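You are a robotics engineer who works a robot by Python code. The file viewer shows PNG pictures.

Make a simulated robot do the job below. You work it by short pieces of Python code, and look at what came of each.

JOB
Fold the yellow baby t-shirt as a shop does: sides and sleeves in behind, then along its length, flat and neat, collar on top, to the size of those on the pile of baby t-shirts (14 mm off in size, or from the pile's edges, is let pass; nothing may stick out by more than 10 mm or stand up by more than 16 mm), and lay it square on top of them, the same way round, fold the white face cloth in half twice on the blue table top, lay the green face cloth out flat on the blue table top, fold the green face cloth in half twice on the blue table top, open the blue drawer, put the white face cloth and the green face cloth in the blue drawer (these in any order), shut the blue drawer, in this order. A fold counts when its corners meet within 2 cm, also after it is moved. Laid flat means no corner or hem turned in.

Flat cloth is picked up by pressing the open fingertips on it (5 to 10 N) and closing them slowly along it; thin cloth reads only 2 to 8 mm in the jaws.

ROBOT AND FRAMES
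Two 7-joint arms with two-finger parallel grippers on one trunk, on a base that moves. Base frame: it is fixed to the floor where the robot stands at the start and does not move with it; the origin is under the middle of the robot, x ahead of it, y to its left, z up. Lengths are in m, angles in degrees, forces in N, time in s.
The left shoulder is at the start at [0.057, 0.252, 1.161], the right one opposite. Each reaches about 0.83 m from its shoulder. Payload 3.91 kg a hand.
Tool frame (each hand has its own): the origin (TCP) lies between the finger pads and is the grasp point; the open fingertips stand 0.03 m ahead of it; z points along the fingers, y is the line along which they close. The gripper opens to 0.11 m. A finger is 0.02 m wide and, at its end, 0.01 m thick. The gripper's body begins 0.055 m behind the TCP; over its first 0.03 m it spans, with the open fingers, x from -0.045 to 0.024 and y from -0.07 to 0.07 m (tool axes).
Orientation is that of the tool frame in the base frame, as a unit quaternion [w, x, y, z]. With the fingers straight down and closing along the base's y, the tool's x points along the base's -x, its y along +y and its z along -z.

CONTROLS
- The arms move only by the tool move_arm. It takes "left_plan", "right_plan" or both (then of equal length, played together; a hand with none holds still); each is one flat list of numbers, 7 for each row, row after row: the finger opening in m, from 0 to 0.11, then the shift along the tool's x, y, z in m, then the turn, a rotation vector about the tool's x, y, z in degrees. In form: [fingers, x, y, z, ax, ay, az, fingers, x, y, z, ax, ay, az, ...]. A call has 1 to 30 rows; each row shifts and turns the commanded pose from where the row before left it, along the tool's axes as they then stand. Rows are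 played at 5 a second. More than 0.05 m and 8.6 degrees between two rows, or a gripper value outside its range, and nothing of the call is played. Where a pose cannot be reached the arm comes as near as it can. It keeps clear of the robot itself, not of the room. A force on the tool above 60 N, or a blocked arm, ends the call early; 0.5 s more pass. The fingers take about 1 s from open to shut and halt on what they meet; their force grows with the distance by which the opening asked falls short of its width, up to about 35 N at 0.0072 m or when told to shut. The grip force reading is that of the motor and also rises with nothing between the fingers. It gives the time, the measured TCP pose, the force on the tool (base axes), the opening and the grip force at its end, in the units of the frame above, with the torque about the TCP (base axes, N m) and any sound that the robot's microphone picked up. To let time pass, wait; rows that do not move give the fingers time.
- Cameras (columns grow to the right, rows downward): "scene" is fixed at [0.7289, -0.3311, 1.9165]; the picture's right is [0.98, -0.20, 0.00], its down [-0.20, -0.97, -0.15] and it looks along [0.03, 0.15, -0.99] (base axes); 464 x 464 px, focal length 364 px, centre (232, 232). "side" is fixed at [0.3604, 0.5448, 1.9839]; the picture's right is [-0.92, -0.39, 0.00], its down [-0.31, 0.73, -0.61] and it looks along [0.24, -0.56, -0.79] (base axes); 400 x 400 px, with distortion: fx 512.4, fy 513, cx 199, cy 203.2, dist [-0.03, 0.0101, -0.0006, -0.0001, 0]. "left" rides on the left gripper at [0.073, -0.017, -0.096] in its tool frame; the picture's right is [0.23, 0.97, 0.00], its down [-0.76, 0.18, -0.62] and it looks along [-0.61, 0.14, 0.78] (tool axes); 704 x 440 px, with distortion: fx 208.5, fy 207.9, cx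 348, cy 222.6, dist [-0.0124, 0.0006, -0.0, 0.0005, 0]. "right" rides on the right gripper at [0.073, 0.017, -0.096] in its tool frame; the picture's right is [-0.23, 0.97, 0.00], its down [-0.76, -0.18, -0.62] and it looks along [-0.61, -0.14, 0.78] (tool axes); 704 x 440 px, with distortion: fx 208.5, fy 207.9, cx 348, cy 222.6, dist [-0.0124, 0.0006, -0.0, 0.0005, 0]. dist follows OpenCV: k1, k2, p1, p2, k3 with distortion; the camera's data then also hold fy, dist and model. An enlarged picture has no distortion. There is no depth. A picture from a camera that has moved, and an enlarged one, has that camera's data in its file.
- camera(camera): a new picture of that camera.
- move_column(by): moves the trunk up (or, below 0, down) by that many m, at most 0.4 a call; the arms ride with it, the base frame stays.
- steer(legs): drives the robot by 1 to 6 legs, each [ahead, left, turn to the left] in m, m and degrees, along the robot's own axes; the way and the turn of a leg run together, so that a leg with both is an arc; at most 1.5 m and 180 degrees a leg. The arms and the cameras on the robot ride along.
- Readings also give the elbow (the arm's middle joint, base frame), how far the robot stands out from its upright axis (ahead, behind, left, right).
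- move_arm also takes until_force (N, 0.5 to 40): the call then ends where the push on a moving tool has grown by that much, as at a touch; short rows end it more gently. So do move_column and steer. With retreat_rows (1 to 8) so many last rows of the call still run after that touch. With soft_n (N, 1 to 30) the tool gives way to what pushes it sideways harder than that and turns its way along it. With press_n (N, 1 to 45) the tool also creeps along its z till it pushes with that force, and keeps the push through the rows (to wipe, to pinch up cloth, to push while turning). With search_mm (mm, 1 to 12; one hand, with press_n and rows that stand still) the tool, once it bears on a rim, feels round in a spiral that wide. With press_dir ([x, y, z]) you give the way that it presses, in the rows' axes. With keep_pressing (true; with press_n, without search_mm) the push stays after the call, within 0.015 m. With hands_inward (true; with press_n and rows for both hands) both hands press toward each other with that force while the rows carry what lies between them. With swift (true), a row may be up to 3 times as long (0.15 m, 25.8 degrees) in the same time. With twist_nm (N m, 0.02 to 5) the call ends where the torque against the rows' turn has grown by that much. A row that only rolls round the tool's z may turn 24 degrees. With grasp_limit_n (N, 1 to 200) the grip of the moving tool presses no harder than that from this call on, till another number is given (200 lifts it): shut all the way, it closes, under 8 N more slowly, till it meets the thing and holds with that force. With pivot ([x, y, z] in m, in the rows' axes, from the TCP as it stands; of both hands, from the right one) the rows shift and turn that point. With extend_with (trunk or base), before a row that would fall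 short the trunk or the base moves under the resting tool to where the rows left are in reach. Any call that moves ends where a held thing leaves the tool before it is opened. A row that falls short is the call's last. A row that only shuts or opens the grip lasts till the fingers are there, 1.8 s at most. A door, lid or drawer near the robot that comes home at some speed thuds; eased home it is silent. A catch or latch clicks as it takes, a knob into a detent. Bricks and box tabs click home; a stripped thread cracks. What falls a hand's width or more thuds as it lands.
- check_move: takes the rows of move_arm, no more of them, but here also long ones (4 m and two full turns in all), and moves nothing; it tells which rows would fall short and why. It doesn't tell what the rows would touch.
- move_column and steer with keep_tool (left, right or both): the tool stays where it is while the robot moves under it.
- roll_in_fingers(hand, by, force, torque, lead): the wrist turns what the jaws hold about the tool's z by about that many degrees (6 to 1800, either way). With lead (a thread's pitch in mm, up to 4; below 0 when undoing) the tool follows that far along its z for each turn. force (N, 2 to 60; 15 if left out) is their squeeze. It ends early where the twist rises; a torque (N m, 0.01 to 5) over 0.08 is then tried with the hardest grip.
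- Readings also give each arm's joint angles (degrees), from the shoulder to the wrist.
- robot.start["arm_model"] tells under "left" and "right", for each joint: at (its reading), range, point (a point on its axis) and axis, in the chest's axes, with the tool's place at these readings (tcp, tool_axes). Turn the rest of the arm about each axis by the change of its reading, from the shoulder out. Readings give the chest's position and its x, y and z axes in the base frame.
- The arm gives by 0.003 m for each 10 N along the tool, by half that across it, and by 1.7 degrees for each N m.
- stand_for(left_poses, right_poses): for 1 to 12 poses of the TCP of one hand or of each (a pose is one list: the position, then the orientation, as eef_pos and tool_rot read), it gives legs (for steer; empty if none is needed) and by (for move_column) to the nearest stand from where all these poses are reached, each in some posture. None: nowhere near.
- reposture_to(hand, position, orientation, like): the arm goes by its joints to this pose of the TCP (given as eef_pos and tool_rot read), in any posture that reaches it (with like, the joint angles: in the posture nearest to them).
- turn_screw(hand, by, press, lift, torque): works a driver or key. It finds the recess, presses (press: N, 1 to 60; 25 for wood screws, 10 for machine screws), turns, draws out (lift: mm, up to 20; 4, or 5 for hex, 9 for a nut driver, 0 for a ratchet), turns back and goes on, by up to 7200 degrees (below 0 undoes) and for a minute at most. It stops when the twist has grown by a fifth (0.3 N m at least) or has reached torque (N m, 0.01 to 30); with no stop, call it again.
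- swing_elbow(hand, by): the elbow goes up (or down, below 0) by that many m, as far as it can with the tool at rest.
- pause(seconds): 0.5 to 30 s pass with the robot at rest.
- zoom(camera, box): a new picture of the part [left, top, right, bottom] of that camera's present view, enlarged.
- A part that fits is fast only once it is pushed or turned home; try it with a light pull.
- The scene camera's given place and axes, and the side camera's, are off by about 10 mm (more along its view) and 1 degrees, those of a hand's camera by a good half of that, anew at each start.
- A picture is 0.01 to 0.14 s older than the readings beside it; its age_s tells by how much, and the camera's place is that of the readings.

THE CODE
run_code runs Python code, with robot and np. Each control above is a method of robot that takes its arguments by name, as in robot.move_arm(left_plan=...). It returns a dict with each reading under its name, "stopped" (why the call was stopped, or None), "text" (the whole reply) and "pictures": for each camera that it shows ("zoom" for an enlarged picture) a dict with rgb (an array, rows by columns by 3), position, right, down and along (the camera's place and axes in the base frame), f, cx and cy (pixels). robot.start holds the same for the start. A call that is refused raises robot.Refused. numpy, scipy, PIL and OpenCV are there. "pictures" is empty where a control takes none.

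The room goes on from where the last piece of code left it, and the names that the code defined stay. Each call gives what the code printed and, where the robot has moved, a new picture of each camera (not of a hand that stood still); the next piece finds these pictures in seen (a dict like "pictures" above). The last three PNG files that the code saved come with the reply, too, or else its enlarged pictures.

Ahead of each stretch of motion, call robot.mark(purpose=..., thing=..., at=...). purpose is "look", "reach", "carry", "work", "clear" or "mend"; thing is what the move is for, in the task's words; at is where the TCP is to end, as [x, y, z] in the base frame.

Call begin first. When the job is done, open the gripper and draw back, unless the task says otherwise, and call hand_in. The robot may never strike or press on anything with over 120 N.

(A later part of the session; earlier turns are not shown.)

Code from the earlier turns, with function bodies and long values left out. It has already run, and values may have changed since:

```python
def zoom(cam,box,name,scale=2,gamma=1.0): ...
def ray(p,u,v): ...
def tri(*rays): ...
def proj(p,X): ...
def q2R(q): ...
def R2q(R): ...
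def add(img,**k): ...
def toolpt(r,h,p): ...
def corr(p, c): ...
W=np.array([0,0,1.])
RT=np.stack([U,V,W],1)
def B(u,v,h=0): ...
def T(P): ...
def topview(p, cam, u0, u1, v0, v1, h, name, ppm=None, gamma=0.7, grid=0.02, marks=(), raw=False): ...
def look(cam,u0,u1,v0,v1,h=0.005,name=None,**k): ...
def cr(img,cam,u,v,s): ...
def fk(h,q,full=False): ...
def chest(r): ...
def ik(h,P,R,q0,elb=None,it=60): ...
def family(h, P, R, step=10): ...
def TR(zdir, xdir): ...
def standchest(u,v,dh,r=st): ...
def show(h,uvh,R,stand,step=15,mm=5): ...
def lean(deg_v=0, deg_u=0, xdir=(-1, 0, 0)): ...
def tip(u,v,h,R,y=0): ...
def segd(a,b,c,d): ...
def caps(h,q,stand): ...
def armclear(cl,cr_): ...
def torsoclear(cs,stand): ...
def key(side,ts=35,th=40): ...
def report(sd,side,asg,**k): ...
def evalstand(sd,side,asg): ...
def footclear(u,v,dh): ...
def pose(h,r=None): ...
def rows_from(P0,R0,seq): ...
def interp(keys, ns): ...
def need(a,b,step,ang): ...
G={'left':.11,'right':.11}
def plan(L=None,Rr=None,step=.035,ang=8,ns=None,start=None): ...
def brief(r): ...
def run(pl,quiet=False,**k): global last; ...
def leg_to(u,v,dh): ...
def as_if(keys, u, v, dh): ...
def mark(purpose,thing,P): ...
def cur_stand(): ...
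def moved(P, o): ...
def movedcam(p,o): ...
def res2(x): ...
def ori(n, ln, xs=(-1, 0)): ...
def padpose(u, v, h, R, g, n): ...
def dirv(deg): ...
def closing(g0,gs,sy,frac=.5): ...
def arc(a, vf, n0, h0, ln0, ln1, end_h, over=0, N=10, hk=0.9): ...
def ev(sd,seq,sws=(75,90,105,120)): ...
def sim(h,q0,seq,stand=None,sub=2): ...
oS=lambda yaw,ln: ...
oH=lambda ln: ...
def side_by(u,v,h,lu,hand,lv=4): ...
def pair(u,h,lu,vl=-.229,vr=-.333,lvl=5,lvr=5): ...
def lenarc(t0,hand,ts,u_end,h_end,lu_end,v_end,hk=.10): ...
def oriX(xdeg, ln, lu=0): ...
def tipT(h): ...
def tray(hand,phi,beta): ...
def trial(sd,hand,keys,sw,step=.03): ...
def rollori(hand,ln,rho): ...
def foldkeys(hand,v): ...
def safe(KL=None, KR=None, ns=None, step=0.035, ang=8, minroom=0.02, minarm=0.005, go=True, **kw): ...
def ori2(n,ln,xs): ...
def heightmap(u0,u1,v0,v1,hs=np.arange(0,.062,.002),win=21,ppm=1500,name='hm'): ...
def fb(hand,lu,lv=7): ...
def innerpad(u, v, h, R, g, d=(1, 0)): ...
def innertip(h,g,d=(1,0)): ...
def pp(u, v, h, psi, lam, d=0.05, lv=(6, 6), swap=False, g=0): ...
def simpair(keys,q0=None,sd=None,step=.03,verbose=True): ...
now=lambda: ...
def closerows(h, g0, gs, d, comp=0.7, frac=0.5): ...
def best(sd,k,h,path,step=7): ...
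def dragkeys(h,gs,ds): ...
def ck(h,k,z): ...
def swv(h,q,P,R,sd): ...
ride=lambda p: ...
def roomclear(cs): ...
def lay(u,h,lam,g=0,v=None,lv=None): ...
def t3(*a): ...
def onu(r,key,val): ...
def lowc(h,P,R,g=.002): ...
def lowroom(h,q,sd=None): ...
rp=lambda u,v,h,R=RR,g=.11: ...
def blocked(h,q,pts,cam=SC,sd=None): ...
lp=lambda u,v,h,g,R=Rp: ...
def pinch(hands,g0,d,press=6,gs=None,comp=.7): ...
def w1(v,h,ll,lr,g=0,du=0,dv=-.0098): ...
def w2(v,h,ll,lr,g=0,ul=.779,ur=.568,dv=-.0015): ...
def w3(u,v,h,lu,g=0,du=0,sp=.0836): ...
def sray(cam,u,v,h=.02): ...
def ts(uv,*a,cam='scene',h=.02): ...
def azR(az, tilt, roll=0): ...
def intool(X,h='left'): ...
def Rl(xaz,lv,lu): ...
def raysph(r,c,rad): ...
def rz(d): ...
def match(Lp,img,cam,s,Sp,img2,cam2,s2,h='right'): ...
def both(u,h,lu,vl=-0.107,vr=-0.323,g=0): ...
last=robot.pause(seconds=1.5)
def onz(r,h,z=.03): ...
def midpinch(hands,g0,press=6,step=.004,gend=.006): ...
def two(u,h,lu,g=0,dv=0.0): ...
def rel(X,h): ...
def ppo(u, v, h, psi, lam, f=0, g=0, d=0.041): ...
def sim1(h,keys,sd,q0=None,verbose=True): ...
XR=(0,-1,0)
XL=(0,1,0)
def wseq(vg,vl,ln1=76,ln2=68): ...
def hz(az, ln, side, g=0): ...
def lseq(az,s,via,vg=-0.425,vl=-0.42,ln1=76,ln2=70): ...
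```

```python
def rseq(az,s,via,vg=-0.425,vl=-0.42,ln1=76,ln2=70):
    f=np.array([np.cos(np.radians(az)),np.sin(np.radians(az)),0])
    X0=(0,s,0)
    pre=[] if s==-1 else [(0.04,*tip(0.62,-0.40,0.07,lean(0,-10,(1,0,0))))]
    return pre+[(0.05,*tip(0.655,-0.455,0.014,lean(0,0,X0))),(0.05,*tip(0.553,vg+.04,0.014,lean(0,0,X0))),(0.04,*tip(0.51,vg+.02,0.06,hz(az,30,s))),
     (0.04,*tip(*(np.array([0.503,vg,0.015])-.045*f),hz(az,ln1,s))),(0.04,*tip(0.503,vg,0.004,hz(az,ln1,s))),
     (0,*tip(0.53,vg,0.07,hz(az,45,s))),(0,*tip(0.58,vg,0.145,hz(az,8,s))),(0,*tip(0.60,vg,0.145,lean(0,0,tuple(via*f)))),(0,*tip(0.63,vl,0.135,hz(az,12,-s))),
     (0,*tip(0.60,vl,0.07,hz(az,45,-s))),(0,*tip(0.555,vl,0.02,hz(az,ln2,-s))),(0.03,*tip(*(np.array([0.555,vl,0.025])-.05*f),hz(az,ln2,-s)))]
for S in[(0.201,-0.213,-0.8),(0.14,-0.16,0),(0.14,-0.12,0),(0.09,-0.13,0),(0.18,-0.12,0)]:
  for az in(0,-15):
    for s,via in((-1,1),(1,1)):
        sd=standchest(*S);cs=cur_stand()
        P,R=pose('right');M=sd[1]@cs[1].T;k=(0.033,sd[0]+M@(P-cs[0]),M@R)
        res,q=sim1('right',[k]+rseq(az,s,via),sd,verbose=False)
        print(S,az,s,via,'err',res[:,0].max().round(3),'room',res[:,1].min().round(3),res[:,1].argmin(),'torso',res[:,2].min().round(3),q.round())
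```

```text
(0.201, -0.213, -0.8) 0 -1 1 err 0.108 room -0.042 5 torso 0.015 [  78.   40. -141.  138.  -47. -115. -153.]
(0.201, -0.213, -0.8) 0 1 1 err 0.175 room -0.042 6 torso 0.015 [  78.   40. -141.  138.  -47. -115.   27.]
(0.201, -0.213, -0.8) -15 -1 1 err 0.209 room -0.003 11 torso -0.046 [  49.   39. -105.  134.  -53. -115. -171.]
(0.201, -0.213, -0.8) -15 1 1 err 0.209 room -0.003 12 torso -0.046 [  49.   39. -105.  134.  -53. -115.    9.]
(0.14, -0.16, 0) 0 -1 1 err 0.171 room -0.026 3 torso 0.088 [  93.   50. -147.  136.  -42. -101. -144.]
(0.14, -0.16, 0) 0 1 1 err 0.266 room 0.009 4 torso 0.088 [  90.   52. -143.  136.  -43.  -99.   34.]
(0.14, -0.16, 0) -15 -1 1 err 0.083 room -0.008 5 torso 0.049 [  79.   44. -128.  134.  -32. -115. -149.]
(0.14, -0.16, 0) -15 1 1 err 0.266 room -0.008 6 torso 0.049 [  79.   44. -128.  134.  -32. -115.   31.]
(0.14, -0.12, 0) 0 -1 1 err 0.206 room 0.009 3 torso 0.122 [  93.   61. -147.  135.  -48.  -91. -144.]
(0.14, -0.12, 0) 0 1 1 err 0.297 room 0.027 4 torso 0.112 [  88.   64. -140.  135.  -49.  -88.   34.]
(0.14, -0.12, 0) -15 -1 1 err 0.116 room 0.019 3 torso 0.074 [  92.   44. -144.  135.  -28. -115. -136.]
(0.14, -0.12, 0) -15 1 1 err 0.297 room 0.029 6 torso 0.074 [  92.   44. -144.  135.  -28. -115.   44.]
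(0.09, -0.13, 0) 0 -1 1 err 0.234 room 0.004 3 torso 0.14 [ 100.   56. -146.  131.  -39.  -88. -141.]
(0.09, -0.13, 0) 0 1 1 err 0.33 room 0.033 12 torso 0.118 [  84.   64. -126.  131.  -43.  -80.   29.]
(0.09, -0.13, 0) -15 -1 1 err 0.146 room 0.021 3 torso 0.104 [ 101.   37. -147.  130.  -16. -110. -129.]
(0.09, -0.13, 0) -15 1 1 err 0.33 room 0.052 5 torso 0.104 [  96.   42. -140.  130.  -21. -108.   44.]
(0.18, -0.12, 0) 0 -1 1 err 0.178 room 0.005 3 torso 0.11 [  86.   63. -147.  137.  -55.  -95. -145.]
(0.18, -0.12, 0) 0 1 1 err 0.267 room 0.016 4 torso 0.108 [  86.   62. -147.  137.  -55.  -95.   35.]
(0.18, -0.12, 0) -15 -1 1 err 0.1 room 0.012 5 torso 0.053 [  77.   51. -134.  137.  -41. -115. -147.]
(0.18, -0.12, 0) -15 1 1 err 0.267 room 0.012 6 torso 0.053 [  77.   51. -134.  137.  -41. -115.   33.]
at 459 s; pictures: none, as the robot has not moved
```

```python
def rseq(az,vg=-0.425,vl=-0.42,ln1=76,ln2=70,lr=48,ur=0.60):
    f=np.array([np.cos(np.radians(az)),np.sin(np.radians(az)),0]);X0=(0,-1,0)
    Rr=hz(az,lr,-1);sg=1 if (RT.T@(Rr@rz(90))[:,0])[2]>0 else -1
    return [(0.05,*tip(0.655,-0.455,0.014,lean(0,0,X0))),(0.05,*tip(0.553,vg+.04,0.014,lean(0,0,X0))),(0.04,*tip(0.51,vg+.02,0.06,hz(az,30,-1))),
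     (0.04,*tip(*(np.array([0.503,vg,0.015])-.045*f),hz(az,ln1,-1))),(0.04,*tip(0.503,vg,0.004,hz(az,ln1,-1))),
     (0,*tip(0.53,vg,0.07,hz(az,55,-1))),(0,*tip(ur-.02,vg,0.16,Rr)),(0,*tip(ur,vg,0.185,Rr@rz(90*sg))),(0,*tip(ur+.02,vl,0.15,hz(az,lr,1))),
     (0,*tip(0.595,vl,0.07,hz(az,58,1))),(0,*tip(0.555,vl,0.02,hz(az,ln2,1))),(0.03,*tip(*(np.array([0.555,vl,0.025])-.05*f),hz(az,ln2,1)))]
def ride(h,sd):
    cs=cur_stand();P,R=pose(h);M=sd[1]@cs[1].T;return (G[h],sd[0]+M@(P-cs[0]),M@R)
for S in[(0.14,-0.16,0),(0.14,-0.12,0),(0.09,-0.13,0),(0.09,-0.16,0)]:
  for az in(0,-10):
        sd=standchest(*S)
        res,q=sim1('right',[ride('right',sd)]+rseq(az),sd,verbose=False)
        print(S,az,'err',res[:,0].round(3),'room',res[:,1].min().round(3),res[:,1].argmin(),'torso',res[:,2].min().round(3),q.round())
sd=standchest(0.09,-0.13,0);sim1('right',[ride('right',sd)]+rseq(-5),sd);
```

```text
(0.14, -0.16, 0) 0 err [0.    0.    0.026 0.064 0.    0.029 0.058 0.04  0.017 0.    0.    0.   ] room -0.026 3 torso 0.088 [  88.   54. -141.  136.  -44.  -97. -148.]
(0.14, -0.16, 0) -10 err [0.    0.    0.021 0.054 0.    0.023 0.05  0.034 0.012 0.    0.    0.   ] room -0.005 3 torso 0.058 [  90.   40. -143.  135.  -29. -115. -140.]
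(0.14, -0.12, 0) 0 err [0.    0.    0.023 0.059 0.    0.02  0.049 0.031 0.008 0.    0.    0.   ] room 0.009 3 torso 0.122 [  93.   61. -147.  135.  -48.  -91. -144.]
(0.14, -0.12, 0) -10 err [0.    0.    0.023 0.059 0.    0.024 0.051 0.034 0.011 0.    0.    0.   ] room 0.01 3 torso 0.088 [  87.   54. -138.  135.  -38. -105. -144.]
(0.09, -0.13, 0) 0 err [0.    0.    0.    0.001 0.    0.    0.    0.    0.    0.    0.    0.   ] room 0.004 3 torso 0.14 [  97.   58. -143.  131.  -40.  -86. -143.]
(0.09, -0.13, 0) -10 err [0.    0.    0.    0.001 0.    0.    0.    0.    0.    0.    0.    0.   ] room 0.011 3 torso 0.112 [  96.   48. -141.  131.  -28. -102. -140.]
(0.09, -0.16, 0) 0 err [0.    0.    0.    0.004 0.    0.    0.    0.    0.    0.    0.    0.   ] room -0.02 3 torso 0.118 [  94.   52. -139.  131.  -37.  -91. -145.]
(0.09, -0.16, 0) -10 err [0. 0. 0. 0. 0. 0. 0. 0. 0. 0. 0. 0.] room -0.001 3 torso 0.095 [ 101.   36. -147.  131.  -19. -109. -132.]
1 n 11 err 0.000 room 0.085 torso 0.145 [101  45 -94  79  83 -75 -56] elb [ 0.395 -0.598  0.318]
2 n 5 err 0.000 room 0.091 torso 0.154 [ 99  51 -96 107  75 -76 -32] elb [ 0.372 -0.621  0.317]
3 n 4 err 0.000 room 0.074 torso 0.170 [  96   67 -100  138   34  -75   -3] elb [ 0.296 -0.676  0.326]
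4 n 6 err 0.002 room 0.003 torso 0.124 [  65   62 -116  129  -55  -91   29] elb [ 0.254 -0.662  0.234]
5 n 2 err 0.000 room 0.005 torso 0.143 [  68   60 -114  124  -50  -86   30] elb [ 0.27  -0.657  0.236]
6 n 3 err 0.000 room 0.016 torso 0.164 [  86   70 -106  140   -8  -74   11] elb [ 0.268 -0.685  0.308]
7 n 4 err 0.000 room 0.067 torso 0.167 [104  70 -95 139  28 -74  -5] elb [ 0.284 -0.685  0.353]
8 n 12 err 0.000 room 0.102 torso 0.178 [ 120   68 -107  136   34  -71  -94] elb [ 0.297 -0.68   0.387]
9 n 12 err 0.000 room 0.120 torso 0.180 [ 133   60 -129  131   29  -64 -172] elb [ 0.33  -0.658  0.421]
10 n 3 err 0.000 room 0.114 torso 0.177 [ 114   58 -132  130   -4  -71 -154] elb [ 0.344 -0.651  0.359]
11 n 3 err 0.000 room 0.067 torso 0.170 [  97   53 -136  125  -30  -85 -143] elb [ 0.348 -0.635  0.297]
12 n 2 err 0.000 room 0.055 torso 0.152 [  94   54 -138  131  -35  -93 -144] elb [ 0.336 -0.641  0.287]
at 459 s; pictures: none, as the robot has not moved
```

```python
S3=(0.05,-0.12,0);sd=standchest(*S3)
sim1('right',[ride('right',sd)]+rseq(-5),sd);
mark('mend','white face cloth: turn it over so that its curled corner lies flat',ride('right',sd)[1])
last=robot.steer(legs=[leg_to(*S3)]);brief(last)
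```

```text
1 n 13 err 0.000 room 0.095 torso 0.141 [101  39 -93  65  85 -75 -64] elb [ 0.376 -0.559  0.314]
2 n 5 err 0.000 room 0.107 torso 0.143 [100  48 -96  97  78 -75 -39] elb [ 0.345 -0.598  0.317]
3 n 4 err 0.000 room 0.082 torso 0.165 [ 98  65 -98 131  38 -71  -8] elb [ 0.266 -0.662  0.329]
4 n 6 err 0.000 room 0.014 torso 0.158 [  67   63 -112  126  -51  -85   29] elb [ 0.219 -0.655  0.243]
5 n 2 err 0.000 room 0.016 torso 0.178 [  70   60 -110  120  -46  -79   31] elb [ 0.236 -0.647  0.242]
6 n 3 err 0.000 room 0.026 torso 0.184 [  89   69 -103  134   -2  -69    9] elb [ 0.236 -0.672  0.311]
7 n 4 err 0.000 room 0.073 torso 0.191 [105  68 -95 131  31 -69  -9] elb [ 0.256 -0.67   0.354]
8 n 12 err 0.000 room 0.107 torso 0.188 [ 122   66 -108  128   37  -66  -97] elb [ 0.27  -0.663  0.393]
9 n 12 err 0.000 room 0.138 torso 0.173 [ 137   56 -133  123   32  -56 -172] elb [ 0.306 -0.634  0.439]
10 n 3 err 0.000 room 0.133 torso 0.172 [ 118   55 -134  123   -1  -64 -153] elb [ 0.317 -0.632  0.372]
11 n 3 err 0.000 room 0.085 torso 0.168 [ 101   52 -136  119  -26  -79 -141] elb [ 0.318 -0.621  0.31 ]
12 n 2 err 0.000 room 0.074 torso 0.170 [  99   54 -138  127  -31  -86 -142] elb [ 0.304 -0.63   0.303]
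left tip [ 0.4213 -0.0472  0.0789] z [ 0.47 -0.11 -0.87] x [ 0.04  0.99 -0.11] open 0.0325 grip 0.0 F [-1.3 -0.4  0.4] 
    q [117.2, 24.3, -118.1, 139.4, 42.1, -80.0, 34.2] elb [0.426 0.244 0.381]
right tip [ 0.4234 -0.1971  0.0751] z [ 0.46  0.11 -0.88] x [ 0.06 -0.99 -0.09] open 0.0328 grip 0.1 F [-0.1 -0.1  0.2] 
    q [92.4, 32.0, -95.7, 139.0, 36.2, -94.3, 13.3] elb [ 0.388 -0.524  0.266]
t 460.9 stopped None stand [ 0.051 -0.121] 0.4 chest [ 0.094 -0.121  0.388] [-0.422, 0.092]
['stops so far: 3']
at 461 s; pictures: scene, right, left, side
```

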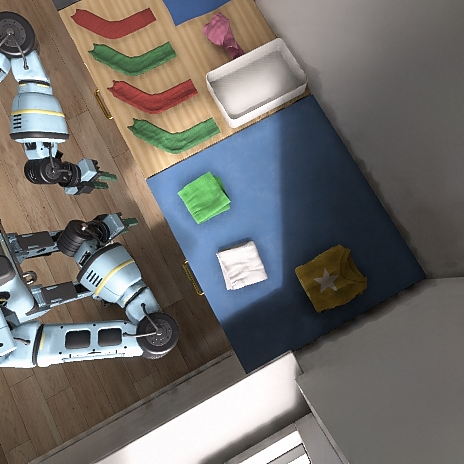

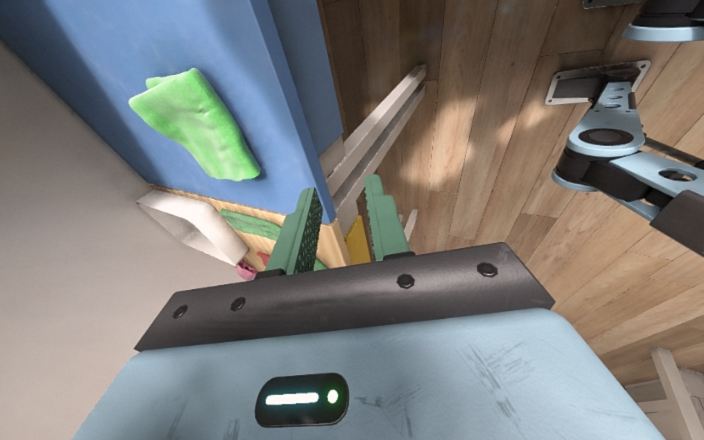

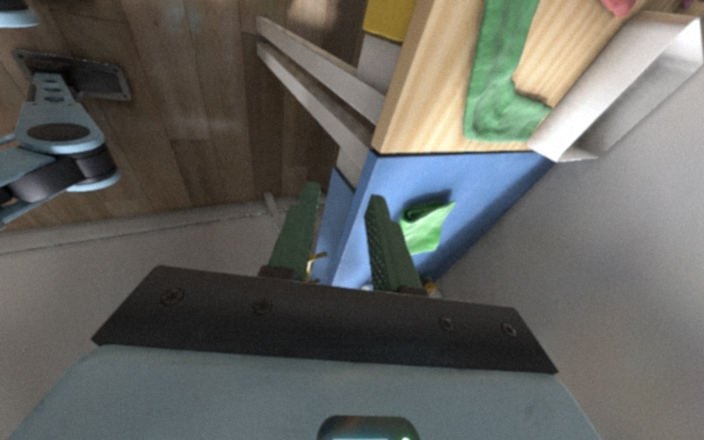

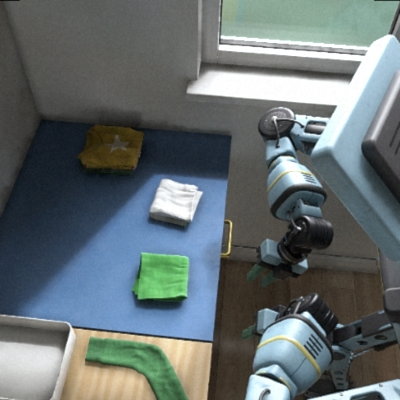

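```python
Rs=lean(0,0,(-.14,-1,0))
K=[(0.046,*tip(0.53,-0.33,0.085,lean(0,-15,(-.07,-1,0)))),(0.046,*tip(0.645,-0.45,0.055,Rs)),(0.046,*tip(0.663,-0.460,0.0165,Rs))]
mark('mend','white face cloth: slide it to the table edge',K[-1][1])
r=safe(None,K,ns=[6,5,4])
def slide(h,d,n,g,press=3.5,rot=0,still=3):
    P,R=pose(h);rows=[g,0,0,0.001,0,0,0]+[g,0,0,0,0,0,0]*(still-1)
    w=np.diff((1-np.cos(np.linspace(0,np.pi,n+1)))/2*.5+np.linspace(0,.5,n+1))
    for f in w:
        s=R.T@(RT@np.array([d[0],d[1],0.]))*f;rv=R.T@np.array([0,0,rot*f])
        rows+=[g,*map(float,s),*map(float,rv)];R=rz(rot*f)@R
    return run({h+'_plan':rows},press_n=press)
if r is not None and not r['stopped']:
    r=slide('right',(-0.108,0.062),8,0.046)
zoom('right',[200,110,480,290],'zr',scale=1.3,gamma=1.0);
```

```text
hand room 0.097 rows 15 room 0.092 arm 0.107 every row is in reach OK
left tip [ 0.4215 -0.0473  0.0789] z [ 0.47 -0.11 -0.87] x [ 0.04  0.99 -0.11] open 0.0325 grip 0.1 F [-0.7 -0.5  0.1] 
    q [117.3, 24.3, -118.0, 139.4, 42.1, -80.0, 34.2] elb [0.426 0.244 0.381]
right tip [ 0.663  -0.4601  0.0163] z [ 0.  0. -1.] x [-0.14 -0.99 -0.  ] open 0.0459 grip 0.1 F [-0.5 -0.   2.4] 
    q [98.2, 39.6, -86.9, 64.1, 81.9, -77.7, -56.9] elb [ 0.378 -0.561  0.304]
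t 464.3 stopped None stand [ 0.051 -0.121] 0.4 chest [ 0.094 -0.121  0.388] [-0.422, 0.092]
["right joints allow a turn about the tool's z of: [230.0, -110.0]", 'stops so far: 3']
left tip [ 0.4215 -0.0472  0.0787] z [ 0.47 -0.11 -0.87] x [ 0.04  0.99 -0.11] open 0.0325 grip 0.0 F [-0.8 -0.7  0.2] 
    q [117.3, 24.3, -118.0, 139.4, 42.1, -80.0, 34.2] elb [0.426 0.244 0.381]
right tip [ 0.5561 -0.3982  0.0148] z [ 0.01 -0.   -1.  ] x [-0.14 -0.99  0.  ] open 0.0456 grip 0.0 F [ 1.4 -1.   4.1] 
    q [94.4, 49.7, -87.4, 97.8, 75.1, -79.1, -32.7] elb [ 0.338 -0.608  0.299]
t 466.9 stopped None stand [ 0.051 -0.121] 0.4 chest [ 0.094 -0.121  0.388] [-0.422, 0.092]
["right joints allow a turn about the tool's z of: [210.0, -140.0]", 'stops so far: 3']
at 467 s; pictures: scene, right, side, zr.png
```

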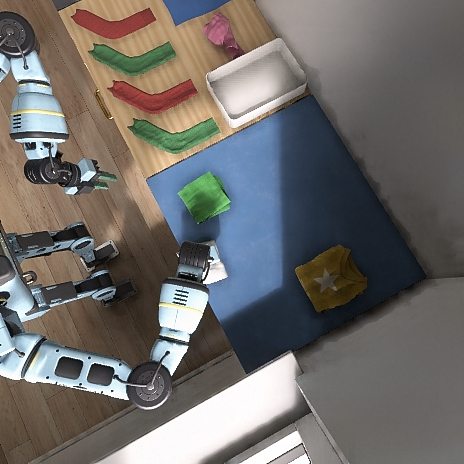

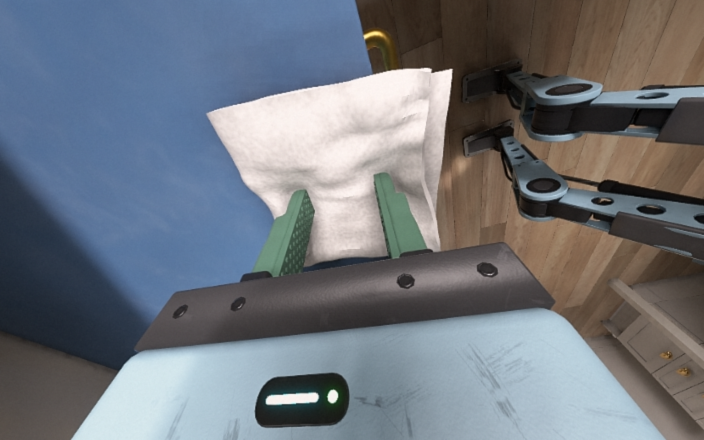

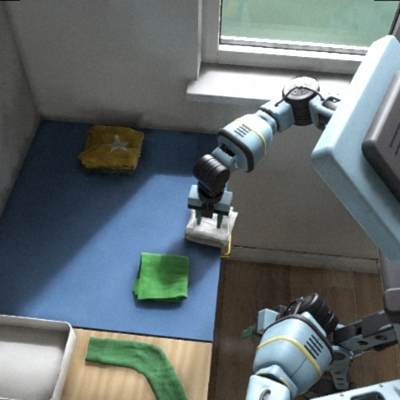

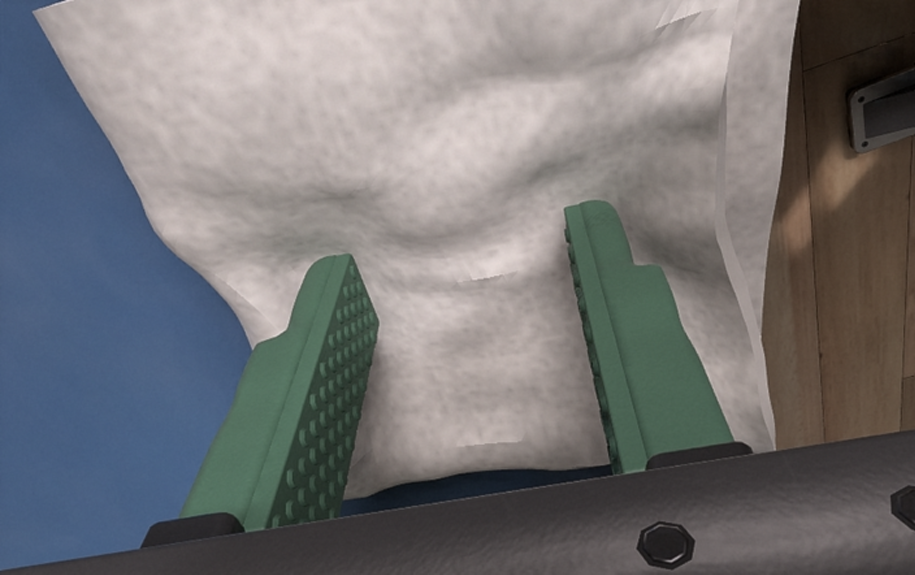

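```python
mark('clear','white face cloth',pose('right')[0]+[0,0,.06])
last=robot.move_column(by=0.06);brief(last)
look('scene',0.44,0.66,-0.50,-0.28,h=0.010,name='a1',gamma=1.2);
look('side',0.44,0.66,-0.50,-0.28,h=0.010,name='a2',gamma=1.2);
sim1('right',[now()[1]]+rseq(-8,vg=-0.42)[2:],cur_stand());
```

```text
left tip [ 0.4216 -0.0474  0.1379] z [ 0.47 -0.11 -0.87] x [ 0.04  0.99 -0.11] open 0.0325 grip 0.1 F [-0.3 -1.4  0.3] 
    q [82.2, 32.2, -94.1, 134.6, 35.9, -91.3, 10.7] elb [0.356 0.284 0.331]
right tip [ 0.5547 -0.3985  0.072 ] z [-0. -0. -1.] x [-0.14 -0.99  0.  ] open 0.0459 grip 0.1 F [-0.6 -0.6  0.5] 
    q [68.6, 42.7, -63.2, 89.7, 64.4, -90.3, -41.1] elb [ 0.305 -0.579  0.304]
t 468.4 stopped None stand [ 0.051 -0.121] 0.4 chest [ 0.065 -0.121  0.453] [-0.482, 0.032]
['stops so far: 3']
1 n 4 err 0.000 room 0.065 torso 0.156 [ 54  56 -67 120  28 -74 -17] elb [ 0.226 -0.635  0.295]
2 n 6 err 0.000 room 0.034 torso 0.149 [ 27  53 -76 111 -57 -72  24] elb [ 0.138 -0.622  0.232]
3 n 2 err 0.000 room 0.041 torso 0.161 [ 31  51 -74 104 -54 -66  25] elb [ 0.157 -0.612  0.225]
4 n 3 err 0.000 room 0.041 torso 0.166 [ 44  59 -69 121  -9 -66  -1] elb [ 0.19  -0.643  0.282]
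5 n 4 err 0.000 room 0.057 torso 0.177 [ 59  59 -63 122  19 -73 -17] elb [ 0.232 -0.643  0.318]
6 n 12 err 0.000 room 0.085 torso 0.178 [  81   60  -83  120   25  -70 -101] elb [ 0.261 -0.647  0.373]
7 n 12 err 0.000 room 0.131 torso 0.169 [ 106   54 -119  113   24  -59 -172] elb [ 0.304 -0.625  0.437]
8 n 3 err 0.000 room 0.141 torso 0.165 [  90   51 -120  110   -5  -64 -154] elb [ 0.302 -0.615  0.373]
9 n 3 err 0.000 room 0.103 torso 0.157 [  76   47 -122  104  -29  -75 -140] elb [ 0.291 -0.6    0.315]
10 n 2 err 0.000 room 0.094 torso 0.159 [  73   49 -124  112  -32  -83 -142] elb [ 0.277 -0.609  0.31 ]
at 468 s; pictures: scene, right, left, side, a1.png, a2.png
```

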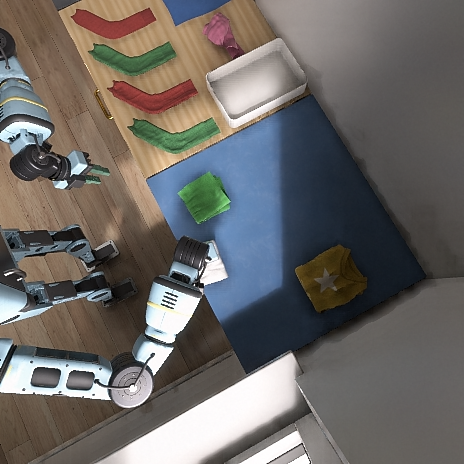

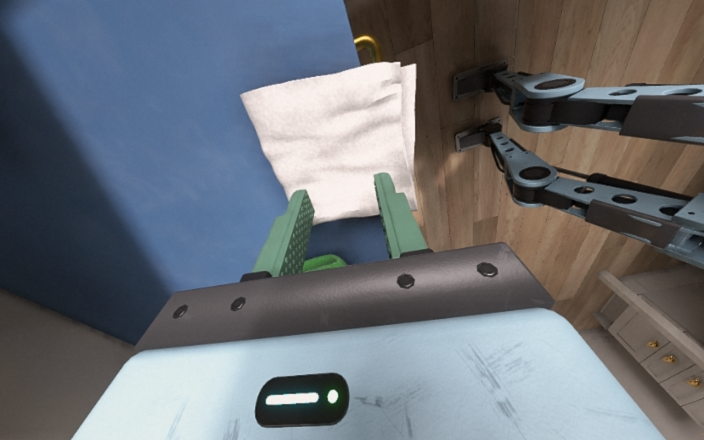

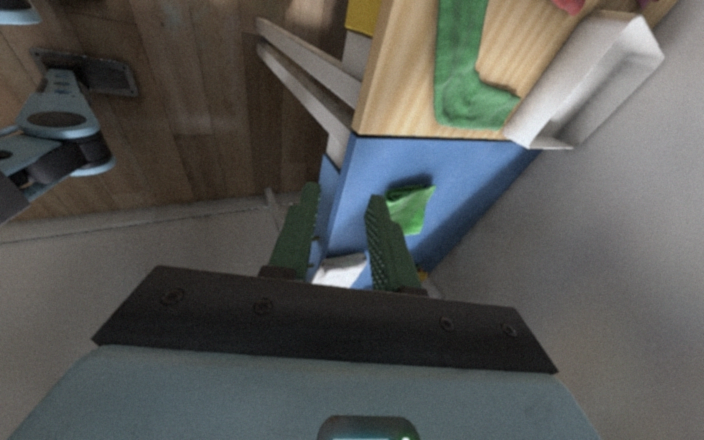

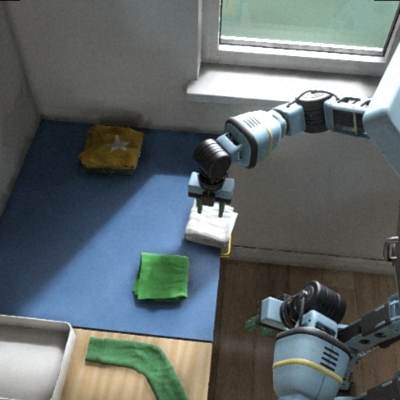

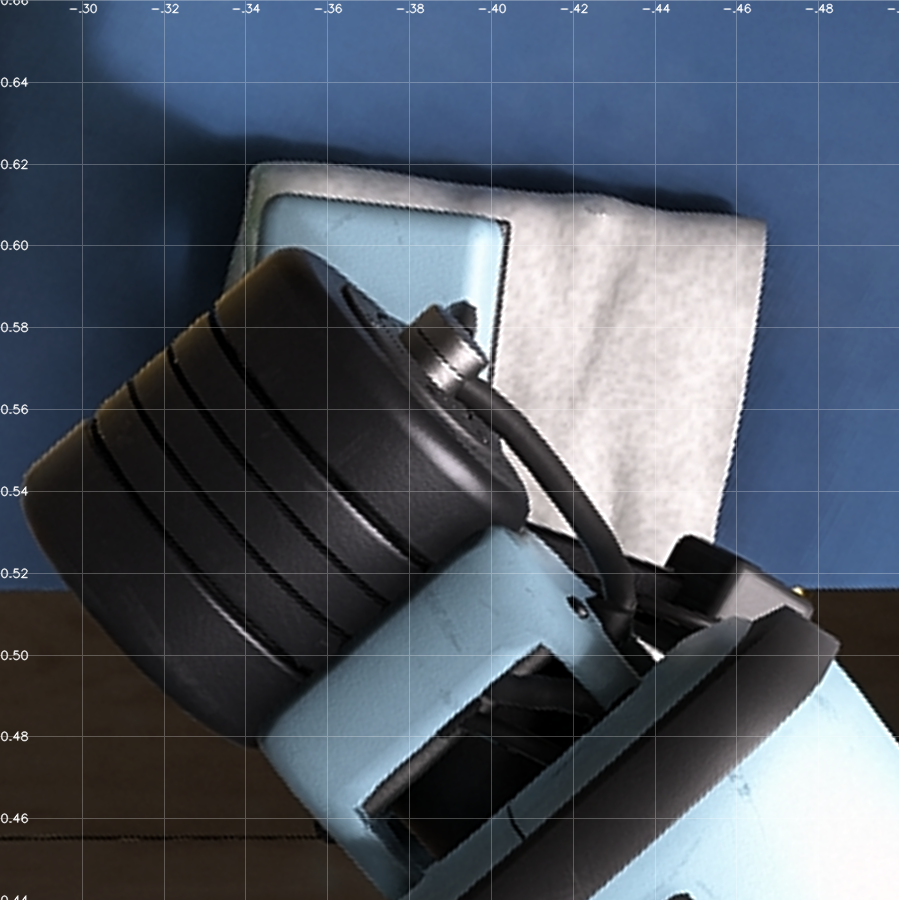

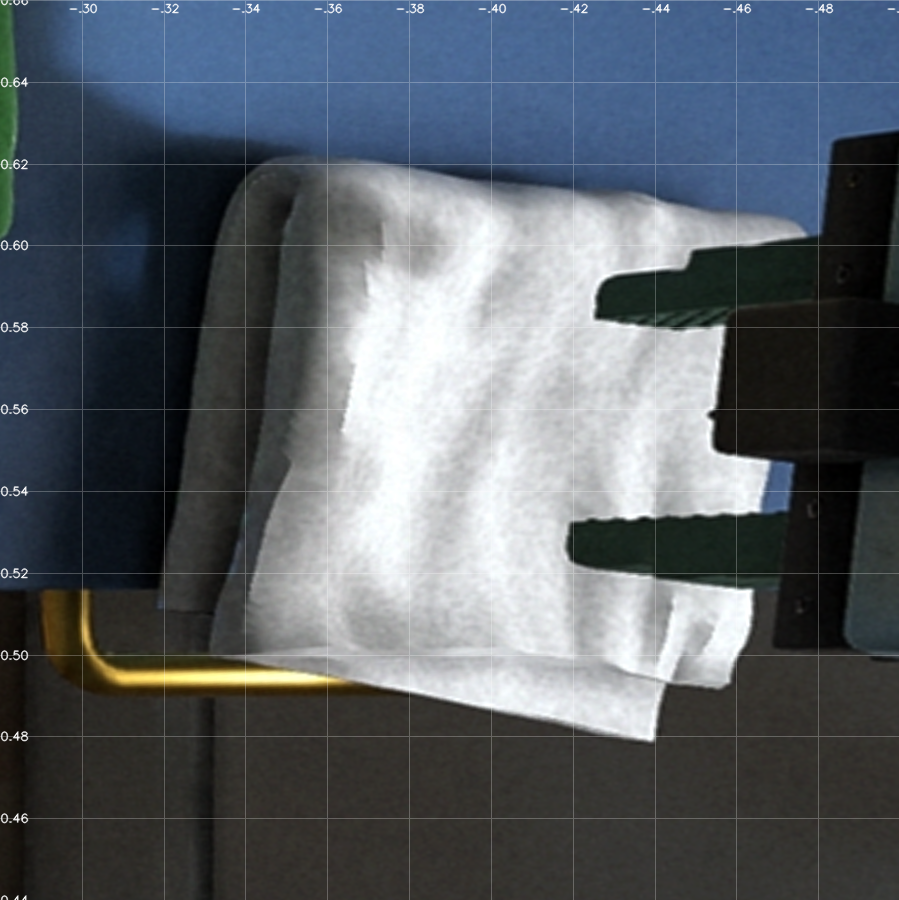

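```python
AZ=-8;f8=np.array([np.cos(np.radians(AZ)),np.sin(np.radians(AZ)),0])
Rh=hz(AZ,77,-1)
K=[(0.046,*tip(0.50,-0.41,0.065,hz(AZ,35,-1))),(0.046,*tip(0.463,-0.42,0.014,Rh))]
mark('mend','white face cloth: grip its corners flat',K[-1][1])
r=safe(None,K,ns=[5,6])
zoom('right',[260,110,440,260],'zr',scale=1.5,gamma=1.0);
look('scene',0.43,0.56,-0.49,-0.36,h=0.010,name='a1',gamma=1.0,grid=.01);
```

```text
hand room 0.136 rows 11 room 0.034 arm 0.263 every row is in reach OK
left tip [ 0.4216 -0.0477  0.1385] z [ 0.47 -0.11 -0.87] x [ 0.04  0.99 -0.11] open 0.0325 grip 0.0 F [-1.2 -0.4  0.3] 
    q [82.5, 32.2, -93.9, 134.5, 36.4, -91.3, 10.6] elb [0.357 0.284 0.332]
right tip [ 0.4649 -0.42    0.0156] z [ 0.97 -0.13 -0.23] x [-0.13 -0.99 -0.01] open 0.0459 grip 0.1 F [ 0.2 -0.2  0.2] 
    q [26.2, 53.6, -74.2, 109.7, -58.2, -70.0, 25.6] elb [ 0.137 -0.623  0.232]
t 471.9 stopped None stand [ 0.051 -0.121] 0.4 chest [ 0.065 -0.121  0.452] [-0.482, 0.032]
["right joints allow a turn about the tool's z of: [270.0, -210.0]", 'stops so far: 3']
at 472 s; pictures: scene, right, side, zr.png, a1.png
```

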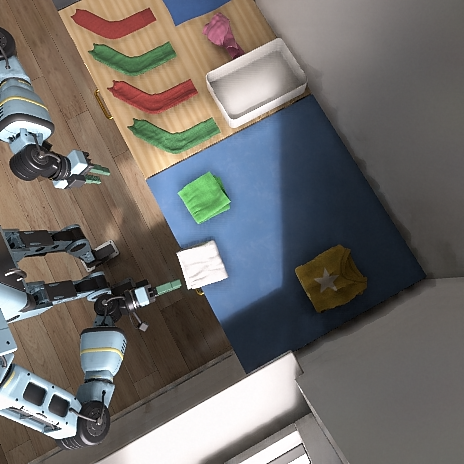

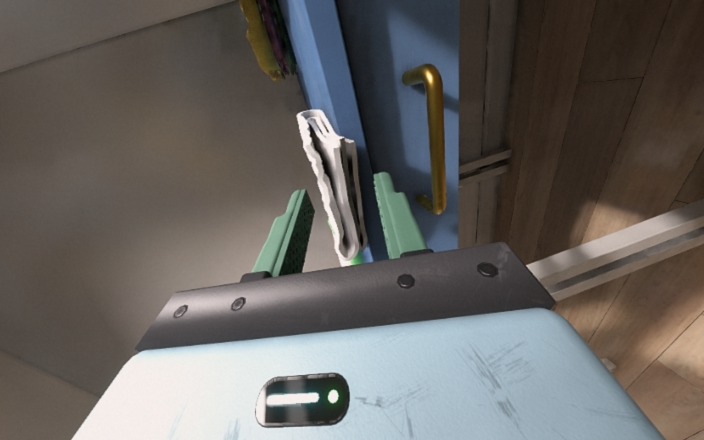

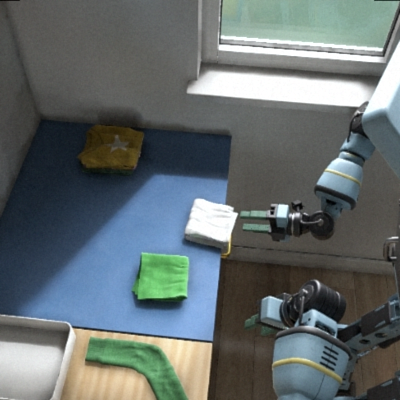

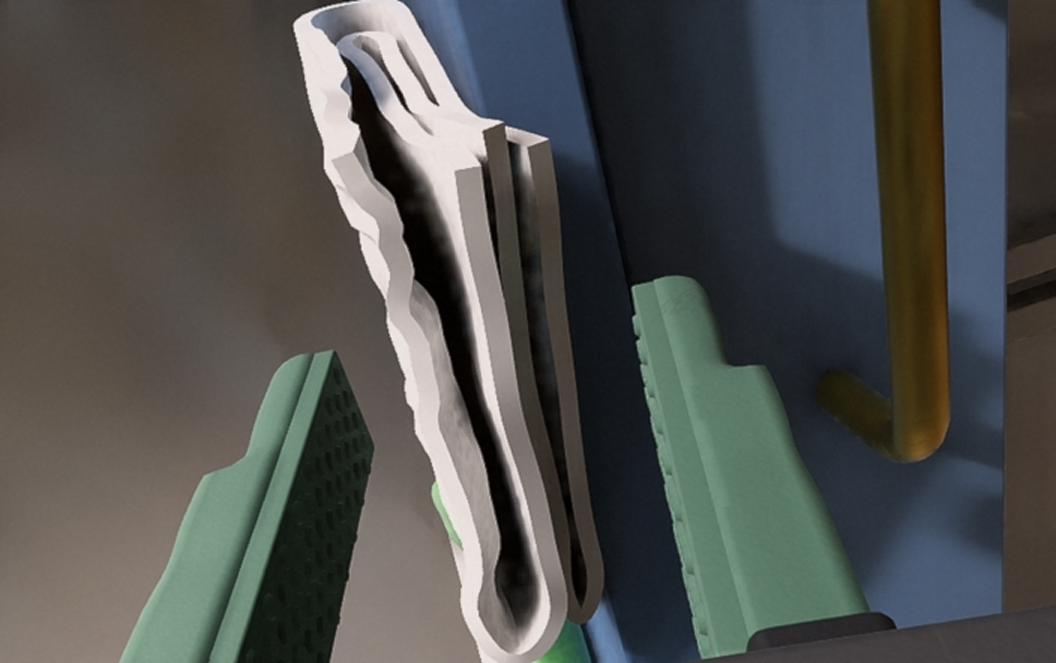

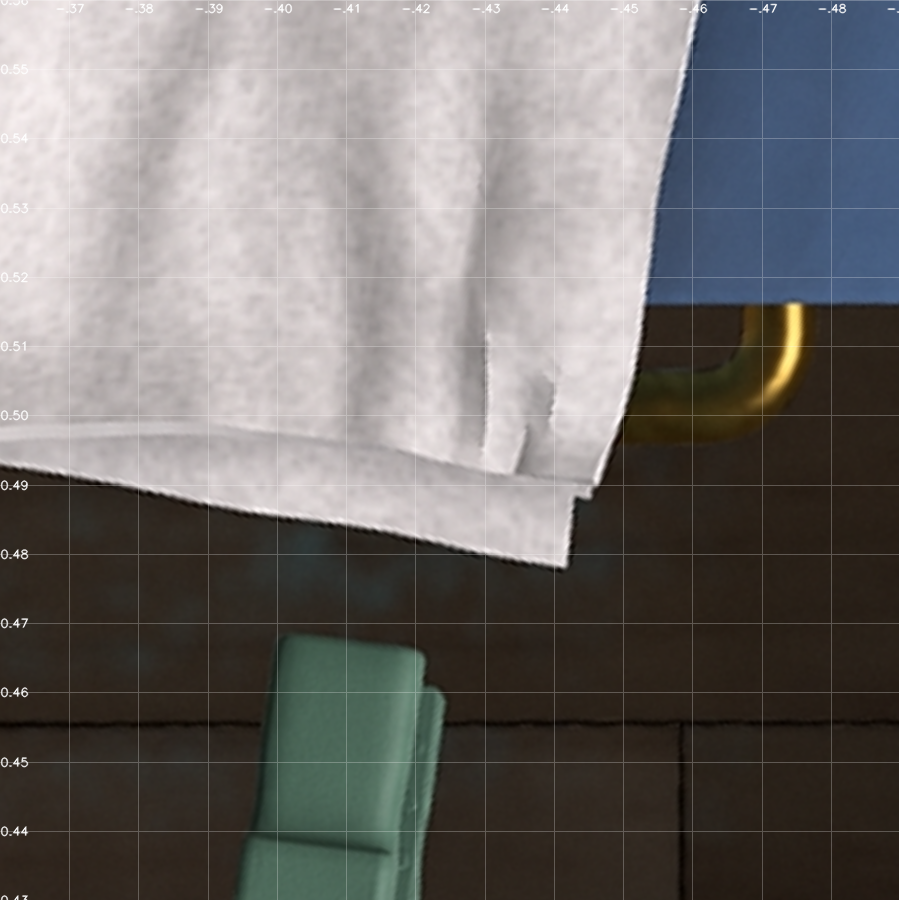

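```python
for n,p,u in(('A',(540,142),.490),('B',(494,125),.490),('C',(469,170),.479),('D',(345,157),.492),('D at pad',(400,270),.494)):
    X=onu(cr('zr','right',*p,1.5),'u',u);print(n,X,intool(X,'right'))
```

```text
A [ 0.49   -0.4473 -0.004 ] [0.0238 0.0124 0.0622]
B [ 0.49   -0.452   0.0029] [0.0284 0.0055 0.0612]
C [ 0.479  -0.4483  0.0101] [0.0262 0.0011 0.0485]
D [ 0.492  -0.454   0.0281] [ 0.0299 -0.0196  0.0577]
D at pad [ 0.494  -0.433   0.0254] [ 0.0089 -0.0166  0.0576]
at 472 s; pictures: none, as the robot has not moved
```

```python
K=[(0.05,*tip(0.478,-0.432,0.0145,Rh)),(0.05,*tip(0.5115,-0.4365,0.0065,Rh)),(0.0,*tip(0.5115,-0.4365,0.0065,Rh))]
mark('mend','white face cloth: grip its corners flat',K[-1][1])
r=safe(None,K,ns=[2,3,5])
zoom('right',[260,110,440,260],'zr',scale=1.5,gamma=1.0);
look('scene',0.43,0.63,-0.50,-0.30,h=0.010,name='a1',gamma=1.0,grid=.01);
```

```text
hand room 0.087 rows 10 room 0.035 arm 0.315 every row is in reach OK
left tip [ 0.4216 -0.0476  0.1385] z [ 0.47 -0.11 -0.87] x [ 0.04  0.99 -0.11] open 0.0325 grip 0.0 F [-1.6 -0.4  0.4] 
    q [82.5, 32.2, -93.9, 134.5, 36.4, -91.3, 10.6] elb [0.357 0.284 0.332]
right tip [ 0.5117 -0.4369  0.0068] z [ 0.97 -0.14 -0.22] x [-0.14 -0.99  0.01] open 0.0095 grip 34.3 F [0.4 0.1 3.1] 
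    q [29.8, 51.5, -71.7, 102.3, -56.0, -64.1, 26.7] elb [ 0.154 -0.616  0.228]
t 475.8 stopped None stand [ 0.051 -0.121] 0.4 chest [ 0.064 -0.121  0.453] [-0.482, 0.032]
["right joints allow a turn about the tool's z of: [290.0, -230.0]", 'stops so far: 3']
at 476 s; pictures: scene, right, side, zr.png, a1.png
```

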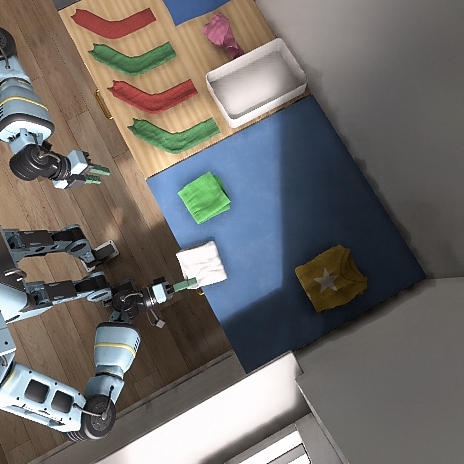

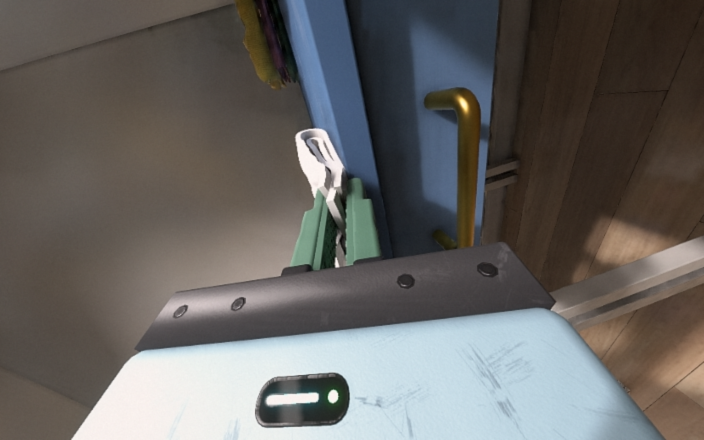

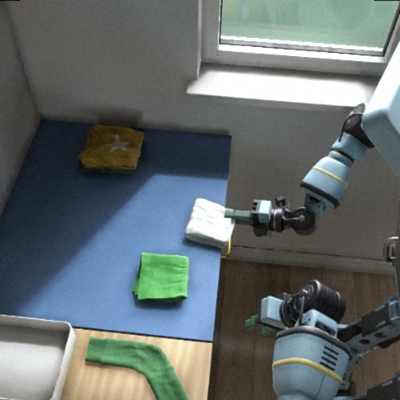

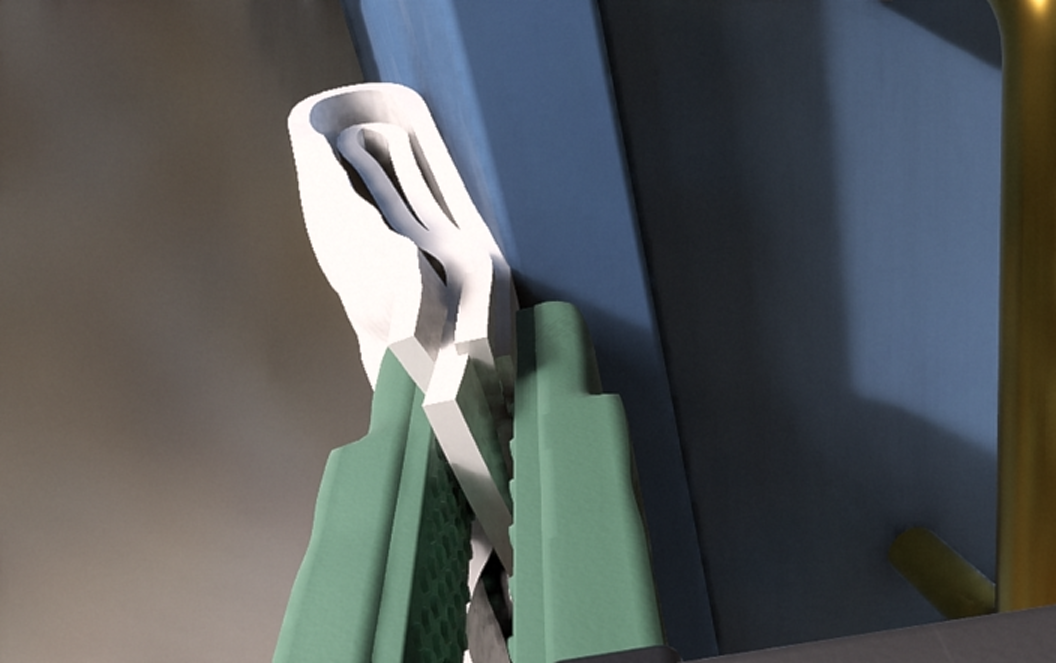

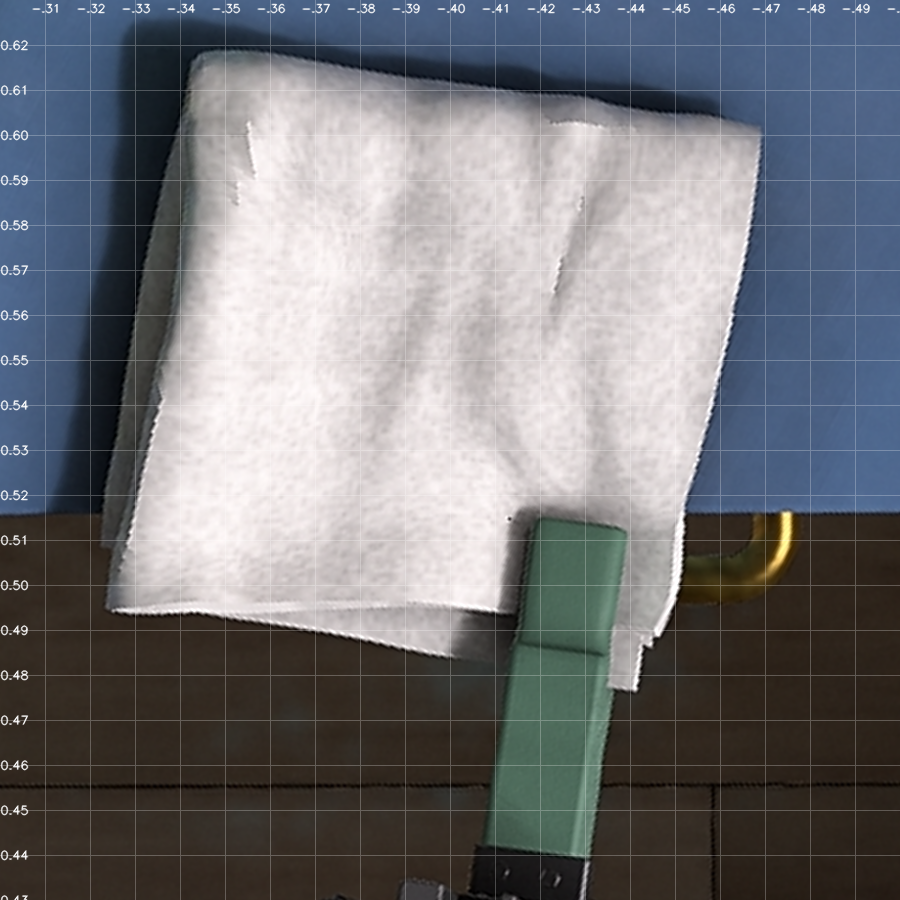

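```python
Rr=hz(-4,50,-1);sg=1 if (RT.T@(Rr@rz(90))[:,0])[2]>0 else -1
top=(0.615,-0.43,0.185)
K1=[(0,*tip(0.514,-0.4365,0.03,hz(AZ,72,-1))),(0,*tip(0.55,-0.435,0.10,hz(-6,58,-1))),(0,*tip(*top,Rr)),(0,*tip(*top,Rr@rz(84*sg))),(0,*tip(*top,Rr@rz(168*sg)))]
K2=[(0,*tip(0.645,-0.43,0.145,hz(0,52,1))),(0,*tip(0.612,-0.425,0.085,hz(0,58,1))),(0,*tip(0.578,-0.421,0.042,hz(0,66,1))),(0,*tip(0.549,-0.42,0.0185,hz(0,71,1)))]
sim1('right',[now()[1]]+K1+K2,cur_stand())
mark('mend','white face cloth: turn it over',K2[-1][1])
r=safe(None,K1,ns=[2,4,4,6,6])
zoom('right',[180,100,480,300],'zr0',scale=1.2,gamma=1.0);
if r is not None and not r['stopped']: r=safe(None,K2,ns=[4,4,3,3])
zoom('right',[240,100,440,260],'zr',scale=1.5,gamma=1.0);
look('scene',0.49,0.71,-0.58,-0.36,h=0.010,name='a1',gamma=1.0,grid=.01);
```

```text
1 n 1 err 0.000 room 0.036 torso 0.171 [ 32  56 -70 110 -45 -63  19] elb [ 0.156 -0.631  0.248]
2 n 3 err 0.000 room 0.039 torso 0.177 [ 45  62 -66 122  -8 -62  -3] elb [ 0.187 -0.654  0.299]
3 n 4 err 0.000 room 0.067 torso 0.179 [ 64  60 -63 117  24 -66 -23] elb [ 0.239 -0.646  0.333]
4 n 11 err 0.000 room 0.095 torso 0.179 [ 80  62 -82 117  25 -62 -99] elb [ 0.252 -0.653  0.375]
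5 n 11 err 0.000 room 0.131 torso 0.181 [ 100   61 -106  117   25  -58 -172] elb [ 0.269 -0.651  0.423]
6 n 2 err 0.000 room 0.159 torso 0.171 [ 107   55 -124  108   16  -46 -172] elb [ 0.299 -0.629  0.441]
7 n 3 err 0.000 room 0.148 torso 0.171 [  93   55 -121  108   -7  -52 -158] elb [ 0.29  -0.63   0.389]
8 n 2 err 0.000 room 0.112 torso 0.168 [  81   53 -120  106  -28  -60 -146] elb [ 0.28  -0.623  0.343]
9 n 2 err 0.000 room 0.093 torso 0.165 [  74   52 -121  104  -39  -67 -140] elb [ 0.271 -0.617  0.317]
hand room 0.089 rows 22 room 0.036 arm 0.288 every row is in reach OK
left tip [ 0.4217 -0.0476  0.1386] z [ 0.47 -0.11 -0.87] x [ 0.04  0.99 -0.11] open 0.0325 grip 0.1 F [-1.5 -0.8  0.1] 
    q [82.4, 32.2, -94.0, 134.4, 36.3, -91.1, 10.6] elb [0.357 0.284 0.333]
right tip [ 0.6154 -0.4293  0.1846] z [ 0.76 -0.05 -0.65] x [0.2  0.97 0.16] open 0.0092 grip 33.6 F [-0.  -0.1 -0.3] 
    q [98.5, 61.3, -104.8, 117.0, 25.4, -58.1, -172.7] elb [ 0.268 -0.65   0.42 ]
t 481.5 stopped None stand [ 0.051 -0.121] 0.4 chest [ 0.064 -0.121  0.453] [-0.482, 0.032]
["right joints allow a turn about the tool's z of: [360.0, -20.0]", 'stops so far: 3']
hand room 0.044 rows 14 room 0.053 arm 0.267 every row is in reach OK
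left tip [ 0.4216 -0.0475  0.1389] z [ 0.47 -0.11 -0.87] x [ 0.04  0.99 -0.11] open 0.0325 grip 0.0 F [-1.2 -0.9  0.3] 
    q [82.4, 32.2, -94.0, 134.5, 36.4, -91.2, 10.6] elb [0.357 0.284 0.332]
right tip [ 0.5496 -0.4207  0.0191] z [ 0.95 -0.   -0.32] x [-0.    1.   -0.01] open 0.0092 grip 33.7 F [ 1.1 -0.9  3.8] 
    q [73.5, 51.5, -121.2, 103.5, -39.1, -67.7, -139.7] elb [ 0.271 -0.617  0.316]
t 485.2 stopped None stand [ 0.051 -0.121] 0.4 chest [ 0.064 -0.121  0.453] [-0.482, 0.032]
["right joints allow a turn about the tool's z of: [360.0, -40.0]", 'stops so far: 3']
at 485 s; pictures: scene, right, side, zr0.png, zr.png, a1.png
```

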